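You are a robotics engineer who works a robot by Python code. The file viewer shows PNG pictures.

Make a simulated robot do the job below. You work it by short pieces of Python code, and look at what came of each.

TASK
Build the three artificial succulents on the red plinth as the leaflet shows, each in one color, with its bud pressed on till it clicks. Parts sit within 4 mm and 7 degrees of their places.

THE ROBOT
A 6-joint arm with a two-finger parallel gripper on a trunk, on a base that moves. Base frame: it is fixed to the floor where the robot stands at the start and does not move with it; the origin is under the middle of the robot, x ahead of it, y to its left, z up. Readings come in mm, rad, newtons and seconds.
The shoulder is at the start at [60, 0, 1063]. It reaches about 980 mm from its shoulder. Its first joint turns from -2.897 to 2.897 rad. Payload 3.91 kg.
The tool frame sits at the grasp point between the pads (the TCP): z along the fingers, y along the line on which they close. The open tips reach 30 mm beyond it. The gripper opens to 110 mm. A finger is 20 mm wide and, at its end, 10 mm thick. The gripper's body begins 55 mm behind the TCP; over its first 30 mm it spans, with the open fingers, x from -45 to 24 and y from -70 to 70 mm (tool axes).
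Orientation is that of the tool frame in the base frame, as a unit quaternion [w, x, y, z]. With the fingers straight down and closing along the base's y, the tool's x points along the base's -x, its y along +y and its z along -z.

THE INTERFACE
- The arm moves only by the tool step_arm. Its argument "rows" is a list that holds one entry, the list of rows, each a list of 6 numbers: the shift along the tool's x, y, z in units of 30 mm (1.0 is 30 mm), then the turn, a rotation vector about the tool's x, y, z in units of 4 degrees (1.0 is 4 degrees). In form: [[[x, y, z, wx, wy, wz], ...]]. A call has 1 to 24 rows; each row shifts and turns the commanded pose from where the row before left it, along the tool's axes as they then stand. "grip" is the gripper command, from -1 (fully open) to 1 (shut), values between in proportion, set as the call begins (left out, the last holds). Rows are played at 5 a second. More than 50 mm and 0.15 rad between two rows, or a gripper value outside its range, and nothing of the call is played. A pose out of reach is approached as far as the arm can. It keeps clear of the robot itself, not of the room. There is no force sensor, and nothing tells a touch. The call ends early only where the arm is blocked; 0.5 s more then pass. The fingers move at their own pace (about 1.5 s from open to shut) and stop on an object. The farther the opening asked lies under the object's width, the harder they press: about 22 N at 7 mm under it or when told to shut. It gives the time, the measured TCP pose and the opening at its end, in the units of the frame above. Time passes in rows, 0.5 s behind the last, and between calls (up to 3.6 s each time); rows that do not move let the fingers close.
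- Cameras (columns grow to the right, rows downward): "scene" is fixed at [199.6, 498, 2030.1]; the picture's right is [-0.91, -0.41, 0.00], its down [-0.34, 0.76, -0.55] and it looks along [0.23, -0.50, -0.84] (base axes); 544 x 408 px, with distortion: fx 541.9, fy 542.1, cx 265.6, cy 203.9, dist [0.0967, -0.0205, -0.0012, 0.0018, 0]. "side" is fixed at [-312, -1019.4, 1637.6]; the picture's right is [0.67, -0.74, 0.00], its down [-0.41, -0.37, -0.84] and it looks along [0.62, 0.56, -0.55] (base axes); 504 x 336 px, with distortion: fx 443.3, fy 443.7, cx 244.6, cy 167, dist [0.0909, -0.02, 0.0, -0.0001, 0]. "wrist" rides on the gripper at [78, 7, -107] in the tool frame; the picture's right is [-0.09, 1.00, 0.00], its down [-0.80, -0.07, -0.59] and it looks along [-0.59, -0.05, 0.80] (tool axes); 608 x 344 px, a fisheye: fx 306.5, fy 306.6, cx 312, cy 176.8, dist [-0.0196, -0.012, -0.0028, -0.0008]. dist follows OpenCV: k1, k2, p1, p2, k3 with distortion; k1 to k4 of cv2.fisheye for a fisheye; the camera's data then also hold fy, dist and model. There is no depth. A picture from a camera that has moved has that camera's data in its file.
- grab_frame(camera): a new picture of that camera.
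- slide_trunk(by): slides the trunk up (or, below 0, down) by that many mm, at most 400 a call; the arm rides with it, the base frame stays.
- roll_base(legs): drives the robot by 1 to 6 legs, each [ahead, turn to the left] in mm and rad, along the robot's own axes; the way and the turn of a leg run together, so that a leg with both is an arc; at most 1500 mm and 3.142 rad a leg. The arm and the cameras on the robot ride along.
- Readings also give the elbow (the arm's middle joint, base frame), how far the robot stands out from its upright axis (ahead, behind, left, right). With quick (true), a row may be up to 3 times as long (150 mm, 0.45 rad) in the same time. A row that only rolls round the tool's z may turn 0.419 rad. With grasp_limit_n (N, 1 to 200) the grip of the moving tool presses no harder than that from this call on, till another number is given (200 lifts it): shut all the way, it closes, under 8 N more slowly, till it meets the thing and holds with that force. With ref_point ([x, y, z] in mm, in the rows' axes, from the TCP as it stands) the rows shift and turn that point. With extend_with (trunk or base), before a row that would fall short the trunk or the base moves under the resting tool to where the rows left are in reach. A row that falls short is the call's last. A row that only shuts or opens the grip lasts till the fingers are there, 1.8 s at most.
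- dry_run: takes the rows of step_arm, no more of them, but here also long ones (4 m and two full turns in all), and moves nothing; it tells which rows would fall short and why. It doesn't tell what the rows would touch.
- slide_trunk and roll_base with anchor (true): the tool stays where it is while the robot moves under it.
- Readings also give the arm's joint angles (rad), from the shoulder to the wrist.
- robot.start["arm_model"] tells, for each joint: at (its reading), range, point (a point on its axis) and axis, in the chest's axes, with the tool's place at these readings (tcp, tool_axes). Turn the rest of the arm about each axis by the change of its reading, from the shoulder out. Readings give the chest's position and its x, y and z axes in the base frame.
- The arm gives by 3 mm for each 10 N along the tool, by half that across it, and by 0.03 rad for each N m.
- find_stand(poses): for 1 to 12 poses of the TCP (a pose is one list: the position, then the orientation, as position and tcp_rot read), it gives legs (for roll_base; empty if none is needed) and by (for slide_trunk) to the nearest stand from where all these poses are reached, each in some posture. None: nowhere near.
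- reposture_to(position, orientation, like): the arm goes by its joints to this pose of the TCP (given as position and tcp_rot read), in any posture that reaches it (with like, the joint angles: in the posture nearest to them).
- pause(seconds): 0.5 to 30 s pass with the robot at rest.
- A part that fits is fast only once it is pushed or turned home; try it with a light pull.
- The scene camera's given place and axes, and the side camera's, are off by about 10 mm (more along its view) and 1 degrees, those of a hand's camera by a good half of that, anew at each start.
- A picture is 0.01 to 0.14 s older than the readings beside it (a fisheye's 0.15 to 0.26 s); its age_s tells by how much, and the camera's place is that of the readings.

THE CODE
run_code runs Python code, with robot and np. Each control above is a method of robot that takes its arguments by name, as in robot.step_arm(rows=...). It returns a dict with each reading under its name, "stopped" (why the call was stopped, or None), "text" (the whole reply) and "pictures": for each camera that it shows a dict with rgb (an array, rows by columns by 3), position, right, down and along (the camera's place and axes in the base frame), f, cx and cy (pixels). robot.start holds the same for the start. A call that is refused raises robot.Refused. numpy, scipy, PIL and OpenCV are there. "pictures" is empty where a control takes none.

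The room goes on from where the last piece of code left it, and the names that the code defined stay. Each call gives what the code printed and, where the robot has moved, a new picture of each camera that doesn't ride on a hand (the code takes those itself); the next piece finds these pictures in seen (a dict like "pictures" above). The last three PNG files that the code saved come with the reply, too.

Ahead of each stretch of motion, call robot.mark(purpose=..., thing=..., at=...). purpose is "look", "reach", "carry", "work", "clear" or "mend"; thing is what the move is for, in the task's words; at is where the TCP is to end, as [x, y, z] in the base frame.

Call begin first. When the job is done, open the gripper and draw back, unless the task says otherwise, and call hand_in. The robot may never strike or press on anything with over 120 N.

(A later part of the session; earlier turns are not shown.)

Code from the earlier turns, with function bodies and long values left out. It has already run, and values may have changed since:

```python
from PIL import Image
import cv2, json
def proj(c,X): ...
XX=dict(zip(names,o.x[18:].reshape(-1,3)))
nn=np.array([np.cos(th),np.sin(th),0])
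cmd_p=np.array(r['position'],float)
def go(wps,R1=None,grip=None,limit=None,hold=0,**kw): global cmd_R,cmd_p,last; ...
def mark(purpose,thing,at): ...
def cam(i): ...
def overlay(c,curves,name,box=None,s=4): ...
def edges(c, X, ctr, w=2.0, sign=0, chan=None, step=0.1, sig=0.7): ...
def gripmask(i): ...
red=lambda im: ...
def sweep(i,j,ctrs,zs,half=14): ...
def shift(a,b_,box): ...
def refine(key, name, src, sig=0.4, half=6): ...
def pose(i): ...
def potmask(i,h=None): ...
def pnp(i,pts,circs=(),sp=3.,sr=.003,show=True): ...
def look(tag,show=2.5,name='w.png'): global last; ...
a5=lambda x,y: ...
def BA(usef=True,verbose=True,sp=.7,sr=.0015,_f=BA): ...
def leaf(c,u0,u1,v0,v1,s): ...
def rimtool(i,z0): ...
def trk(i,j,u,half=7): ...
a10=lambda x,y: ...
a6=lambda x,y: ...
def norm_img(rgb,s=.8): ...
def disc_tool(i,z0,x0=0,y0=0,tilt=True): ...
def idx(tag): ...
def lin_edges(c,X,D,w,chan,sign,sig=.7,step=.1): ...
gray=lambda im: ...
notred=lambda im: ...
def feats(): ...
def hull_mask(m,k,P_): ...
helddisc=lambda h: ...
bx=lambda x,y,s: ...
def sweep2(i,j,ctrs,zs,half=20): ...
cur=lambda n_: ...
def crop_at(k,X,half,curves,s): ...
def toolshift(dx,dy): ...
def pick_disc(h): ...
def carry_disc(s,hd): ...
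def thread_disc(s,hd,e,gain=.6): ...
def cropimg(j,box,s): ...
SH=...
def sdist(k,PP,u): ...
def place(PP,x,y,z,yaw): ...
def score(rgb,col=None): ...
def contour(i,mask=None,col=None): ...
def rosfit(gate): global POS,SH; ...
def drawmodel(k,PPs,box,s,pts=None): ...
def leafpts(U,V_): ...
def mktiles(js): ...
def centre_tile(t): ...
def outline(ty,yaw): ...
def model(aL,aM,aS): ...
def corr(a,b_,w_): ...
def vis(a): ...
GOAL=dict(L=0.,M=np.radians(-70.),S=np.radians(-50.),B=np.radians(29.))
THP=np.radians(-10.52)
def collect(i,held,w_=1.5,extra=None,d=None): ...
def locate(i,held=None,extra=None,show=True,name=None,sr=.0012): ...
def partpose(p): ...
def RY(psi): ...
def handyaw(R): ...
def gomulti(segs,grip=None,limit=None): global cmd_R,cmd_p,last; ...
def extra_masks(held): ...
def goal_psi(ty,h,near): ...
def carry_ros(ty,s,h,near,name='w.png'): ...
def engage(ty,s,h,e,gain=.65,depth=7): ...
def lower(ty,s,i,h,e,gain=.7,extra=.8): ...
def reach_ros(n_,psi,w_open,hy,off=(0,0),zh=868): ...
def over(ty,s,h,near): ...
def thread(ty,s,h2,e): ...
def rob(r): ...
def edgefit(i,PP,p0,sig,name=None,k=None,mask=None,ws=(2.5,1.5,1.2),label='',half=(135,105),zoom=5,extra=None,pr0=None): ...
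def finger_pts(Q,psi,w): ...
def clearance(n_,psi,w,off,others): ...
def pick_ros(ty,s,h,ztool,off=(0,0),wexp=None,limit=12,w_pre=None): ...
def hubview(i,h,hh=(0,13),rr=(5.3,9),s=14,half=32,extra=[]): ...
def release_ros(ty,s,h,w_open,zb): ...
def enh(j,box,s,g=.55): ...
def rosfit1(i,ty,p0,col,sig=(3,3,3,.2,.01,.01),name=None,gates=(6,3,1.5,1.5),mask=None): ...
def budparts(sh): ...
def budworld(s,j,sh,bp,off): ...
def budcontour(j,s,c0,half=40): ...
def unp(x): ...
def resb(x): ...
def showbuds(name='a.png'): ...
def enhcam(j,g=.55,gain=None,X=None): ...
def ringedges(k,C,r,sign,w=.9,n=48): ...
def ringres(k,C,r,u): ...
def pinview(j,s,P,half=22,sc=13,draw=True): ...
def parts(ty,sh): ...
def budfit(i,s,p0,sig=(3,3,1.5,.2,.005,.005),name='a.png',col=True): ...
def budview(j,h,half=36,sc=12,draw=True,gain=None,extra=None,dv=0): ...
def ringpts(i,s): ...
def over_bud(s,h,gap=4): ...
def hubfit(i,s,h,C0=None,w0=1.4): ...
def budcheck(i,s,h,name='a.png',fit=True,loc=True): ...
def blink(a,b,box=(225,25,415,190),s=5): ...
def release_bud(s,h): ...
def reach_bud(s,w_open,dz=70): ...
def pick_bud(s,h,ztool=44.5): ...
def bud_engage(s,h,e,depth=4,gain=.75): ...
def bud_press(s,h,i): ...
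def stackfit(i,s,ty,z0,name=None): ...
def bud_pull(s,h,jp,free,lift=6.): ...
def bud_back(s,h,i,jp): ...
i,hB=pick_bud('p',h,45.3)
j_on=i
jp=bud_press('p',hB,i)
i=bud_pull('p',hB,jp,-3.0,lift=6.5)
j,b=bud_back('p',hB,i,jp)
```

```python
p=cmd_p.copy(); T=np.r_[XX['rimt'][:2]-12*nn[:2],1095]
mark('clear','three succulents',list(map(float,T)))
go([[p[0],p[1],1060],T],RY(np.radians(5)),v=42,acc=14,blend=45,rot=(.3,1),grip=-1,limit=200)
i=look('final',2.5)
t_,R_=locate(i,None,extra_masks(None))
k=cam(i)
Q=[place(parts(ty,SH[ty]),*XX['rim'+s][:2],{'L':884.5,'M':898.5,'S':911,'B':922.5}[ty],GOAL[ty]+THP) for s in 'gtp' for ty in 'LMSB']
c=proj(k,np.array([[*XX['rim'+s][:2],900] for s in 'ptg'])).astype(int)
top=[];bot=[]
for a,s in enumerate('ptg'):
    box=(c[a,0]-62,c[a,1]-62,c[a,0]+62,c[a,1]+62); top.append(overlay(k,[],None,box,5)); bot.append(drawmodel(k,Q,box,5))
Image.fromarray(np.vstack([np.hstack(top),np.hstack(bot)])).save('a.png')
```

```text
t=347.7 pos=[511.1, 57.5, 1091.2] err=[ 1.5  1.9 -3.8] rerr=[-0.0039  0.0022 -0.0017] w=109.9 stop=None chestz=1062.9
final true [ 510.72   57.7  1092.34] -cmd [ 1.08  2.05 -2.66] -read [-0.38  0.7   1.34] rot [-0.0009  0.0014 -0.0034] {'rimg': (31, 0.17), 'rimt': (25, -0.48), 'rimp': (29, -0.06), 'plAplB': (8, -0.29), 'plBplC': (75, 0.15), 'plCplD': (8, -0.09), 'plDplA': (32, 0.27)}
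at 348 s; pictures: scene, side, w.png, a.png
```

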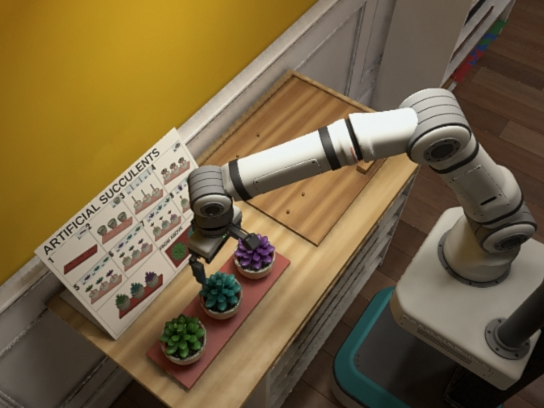

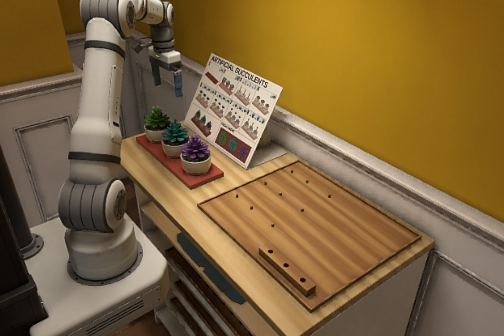

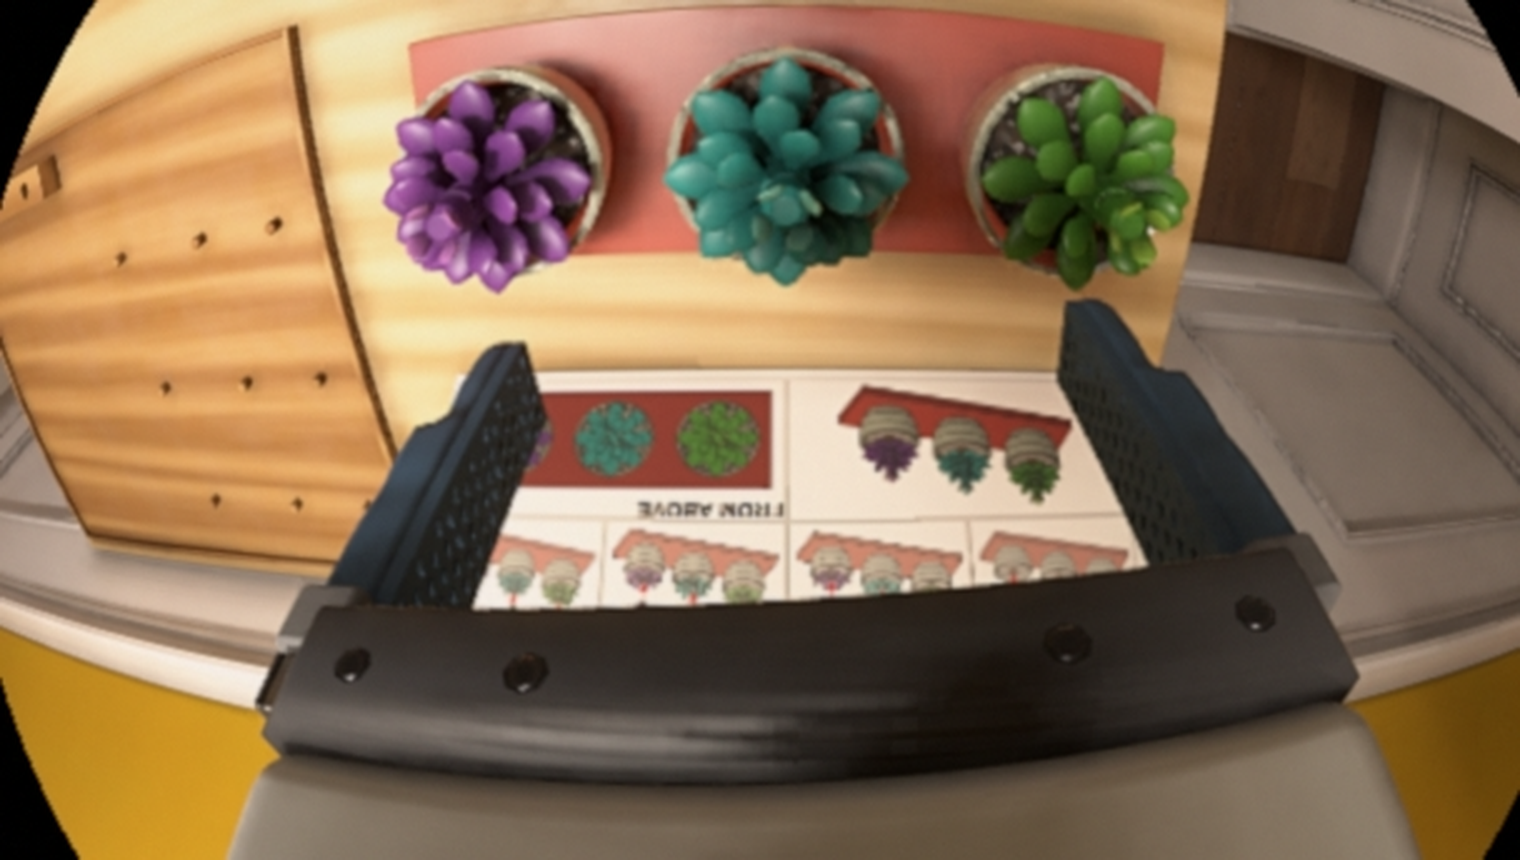

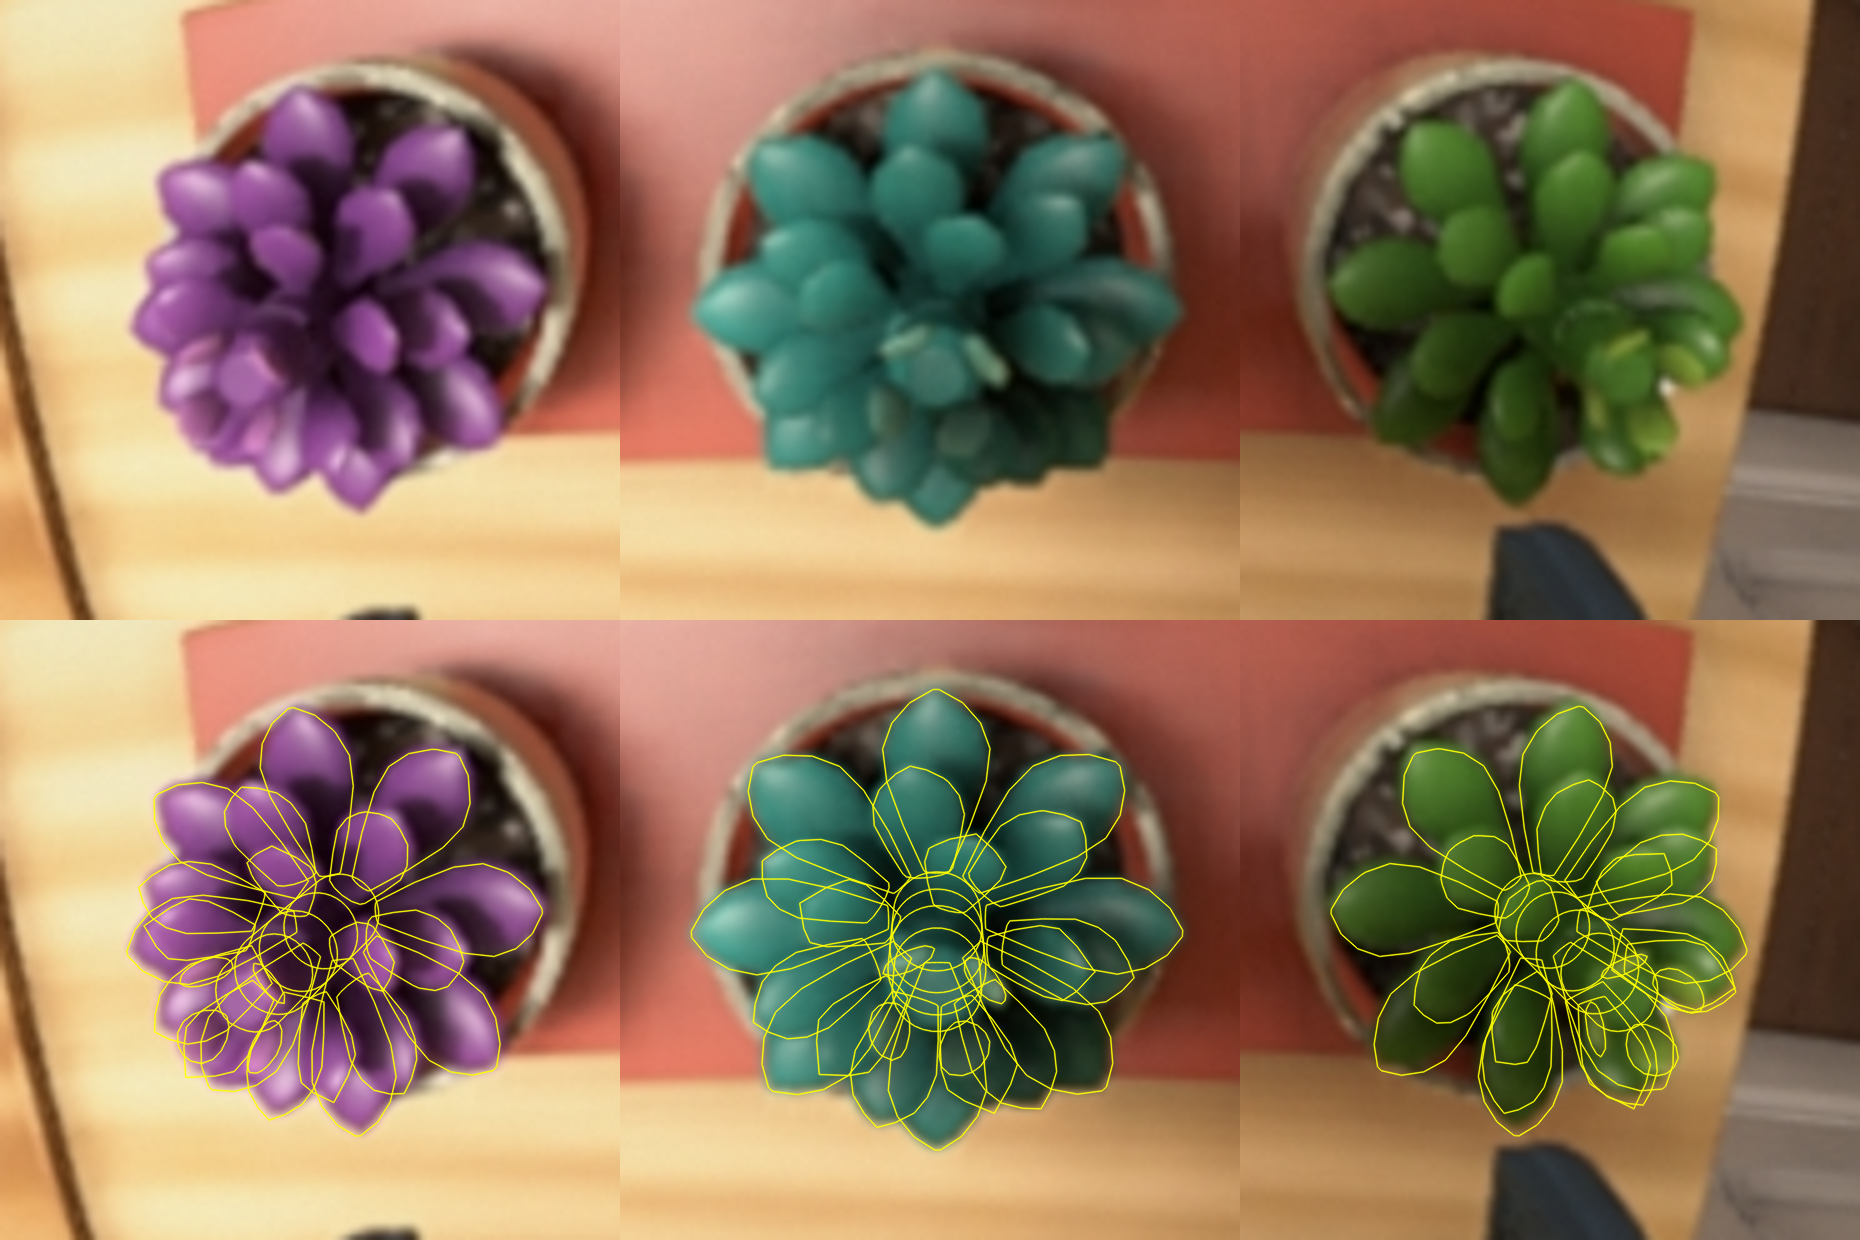

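```python
ZF={'L':884.5,'M':898.5,'S':911,'B':922.5}
for s in 'gtp':
    for a,ty in enumerate('LMSB'):
        t_,R_=pose(i); g=R_.T@(np.r_[XX['rim'+s][:2],ZF[ty]]-t_); m=gripmask(i).copy()
        for t2 in 'LMSB'[a+1:]:
            for P_ in place(parts(t2,SH[t2]),*XX['rim'+s][:2],ZF[t2],GOAL[t2]+THP): cv2.fillConvexPoly(m,cv2.convexHull(np.round(proj(cam(i),P_)).astype(np.int32)),1)
        m=cv2.dilate(m,np.ones((3,3),np.uint8))
        import io,contextlib
        with contextlib.redirect_stdout(io.StringIO()):
            q=edgefit(i,parts(ty,SH[ty]),[*g,GOAL[ty]-handyaw(R_),0,0],(3,3,.5,.2,.005,.005),None,mask=m,ws=(2.5,1.5,1.2))
        b=t_+R_@q[:3]; print(s,ty,'off axis',(b-XX['rim'+s])[:2].round(1),'yaw err',np.degrees(handyaw(R_)+q[3]-GOAL[ty]).round(1))
a0=robot.start['pictures']['scene']['rgb']; a1=seen['scene']['rgb']; b0=robot.start['pictures']['side']['rgb']; b1=seen['side']['rgb']
up=lambda a,box,s: np.array(Image.fromarray(a.astype(np.uint8)).crop(box).resize(((box[2]-box[0])*s,(box[3]-box[1])*s),Image.BICUBIC))
Image.fromarray(np.hstack([up(a0,(20,55,450,408),2),up(a1,(20,55,450,408),2)])).save('a.png')
Image.fromarray(np.hstack([up(b0,(120,40,440,330),3),up(b1,(120,40,440,330),3)])).save('b.png')
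```

```text
g L off axis [-1.7 -0.3] yaw err 0.1
g M off axis [-1.4 -0.6] yaw err -0.3
g S off axis [-1.2 -0.2] yaw err -0.0
g B off axis [-0.4 -0.1] yaw err 2.8
t L off axis [-0.3 -0. ] yaw err 0.0
t M off axis [-0.1  0.1] yaw err 0.4
t S off axis [ 0.2 -0.1] yaw err -0.2
t B off axis [0. 0.] yaw err -0.1
p L off axis [-0.6  1. ] yaw err -0.2
p M off axis [-0.6  1.2] yaw err -0.2
p S off axis [-0.1  0.9] yaw err -1.3
p B off axis [0.3 0.5] yaw err -3.6
at 348 s; pictures: a.png, b.png
```

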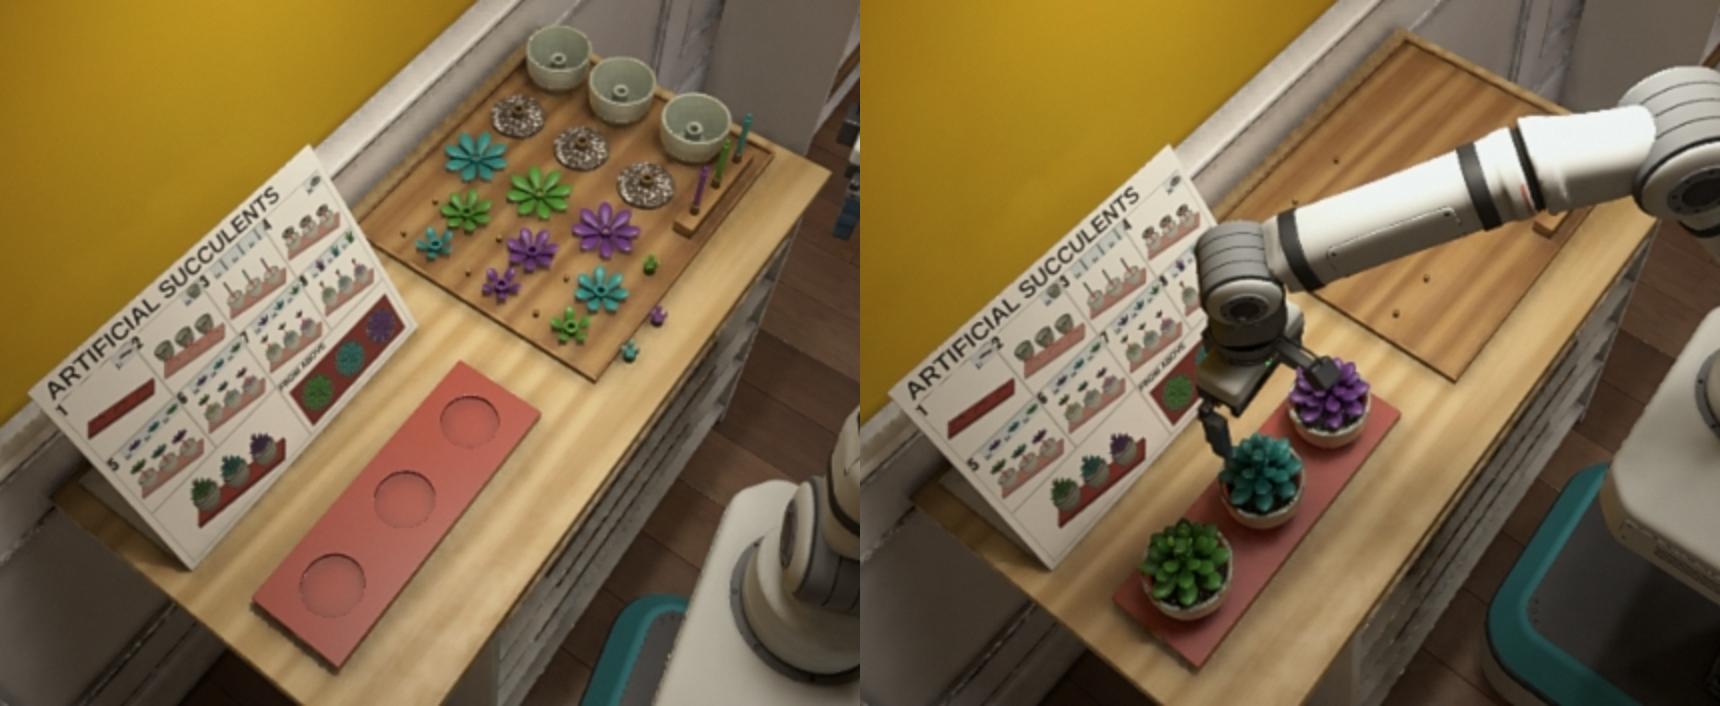

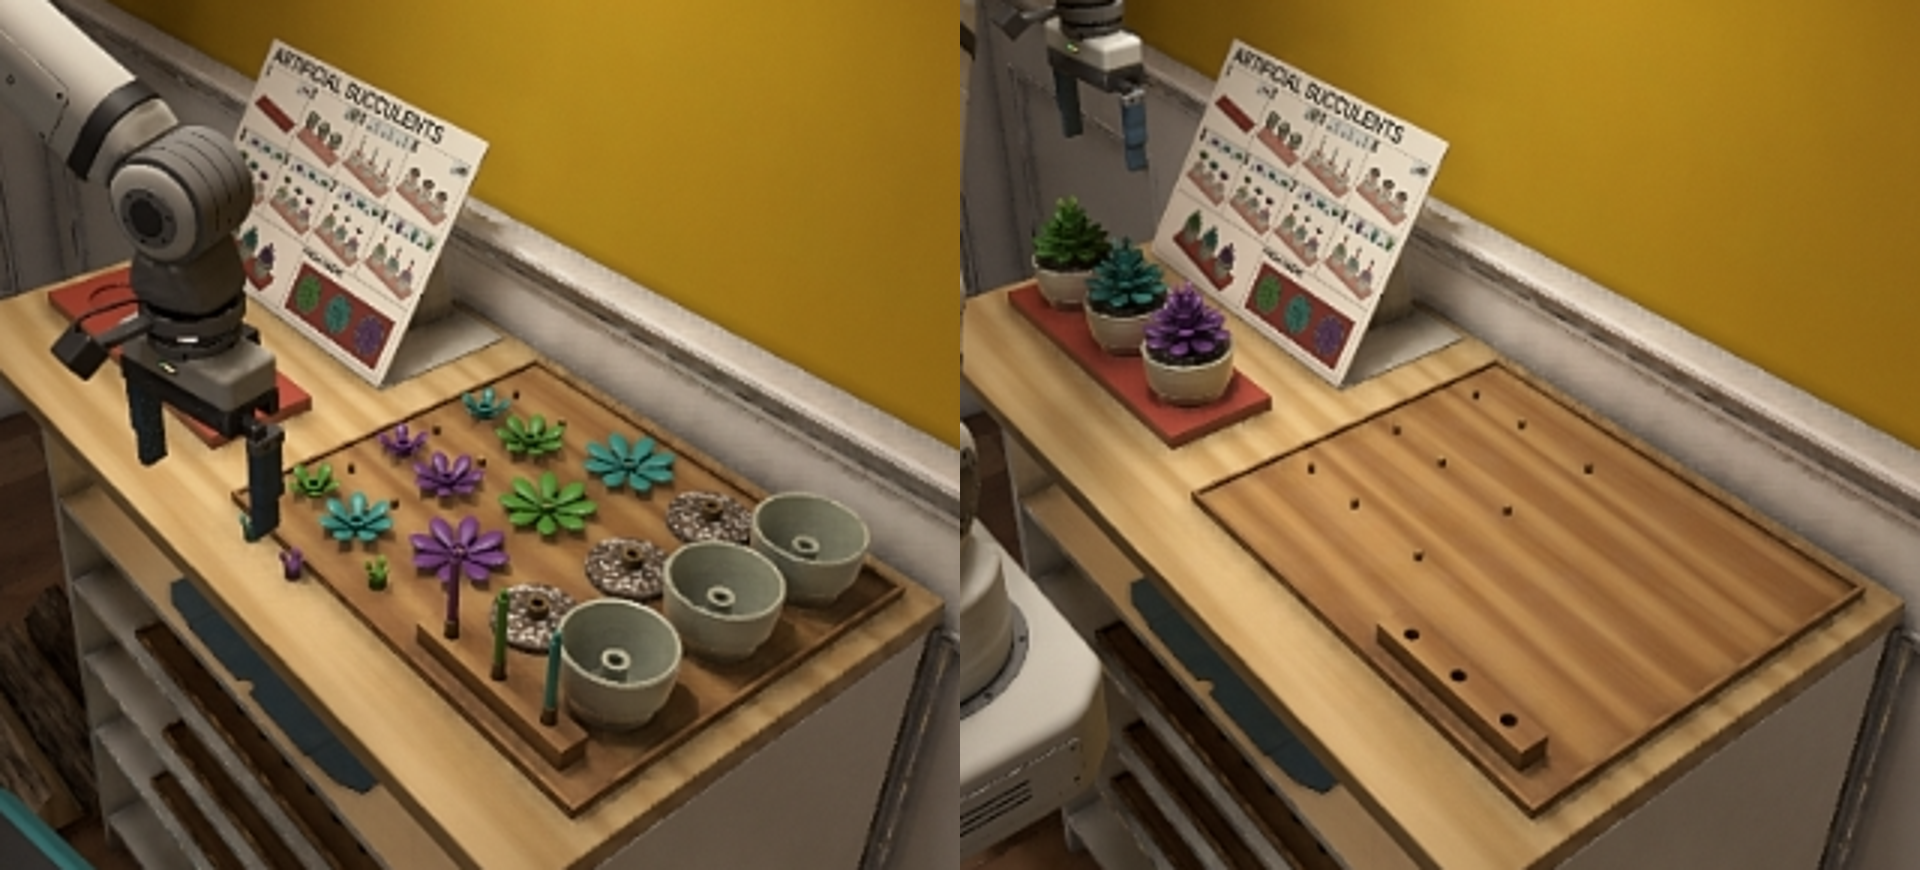

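Request:
hand_in()

```text
Handed in.
```

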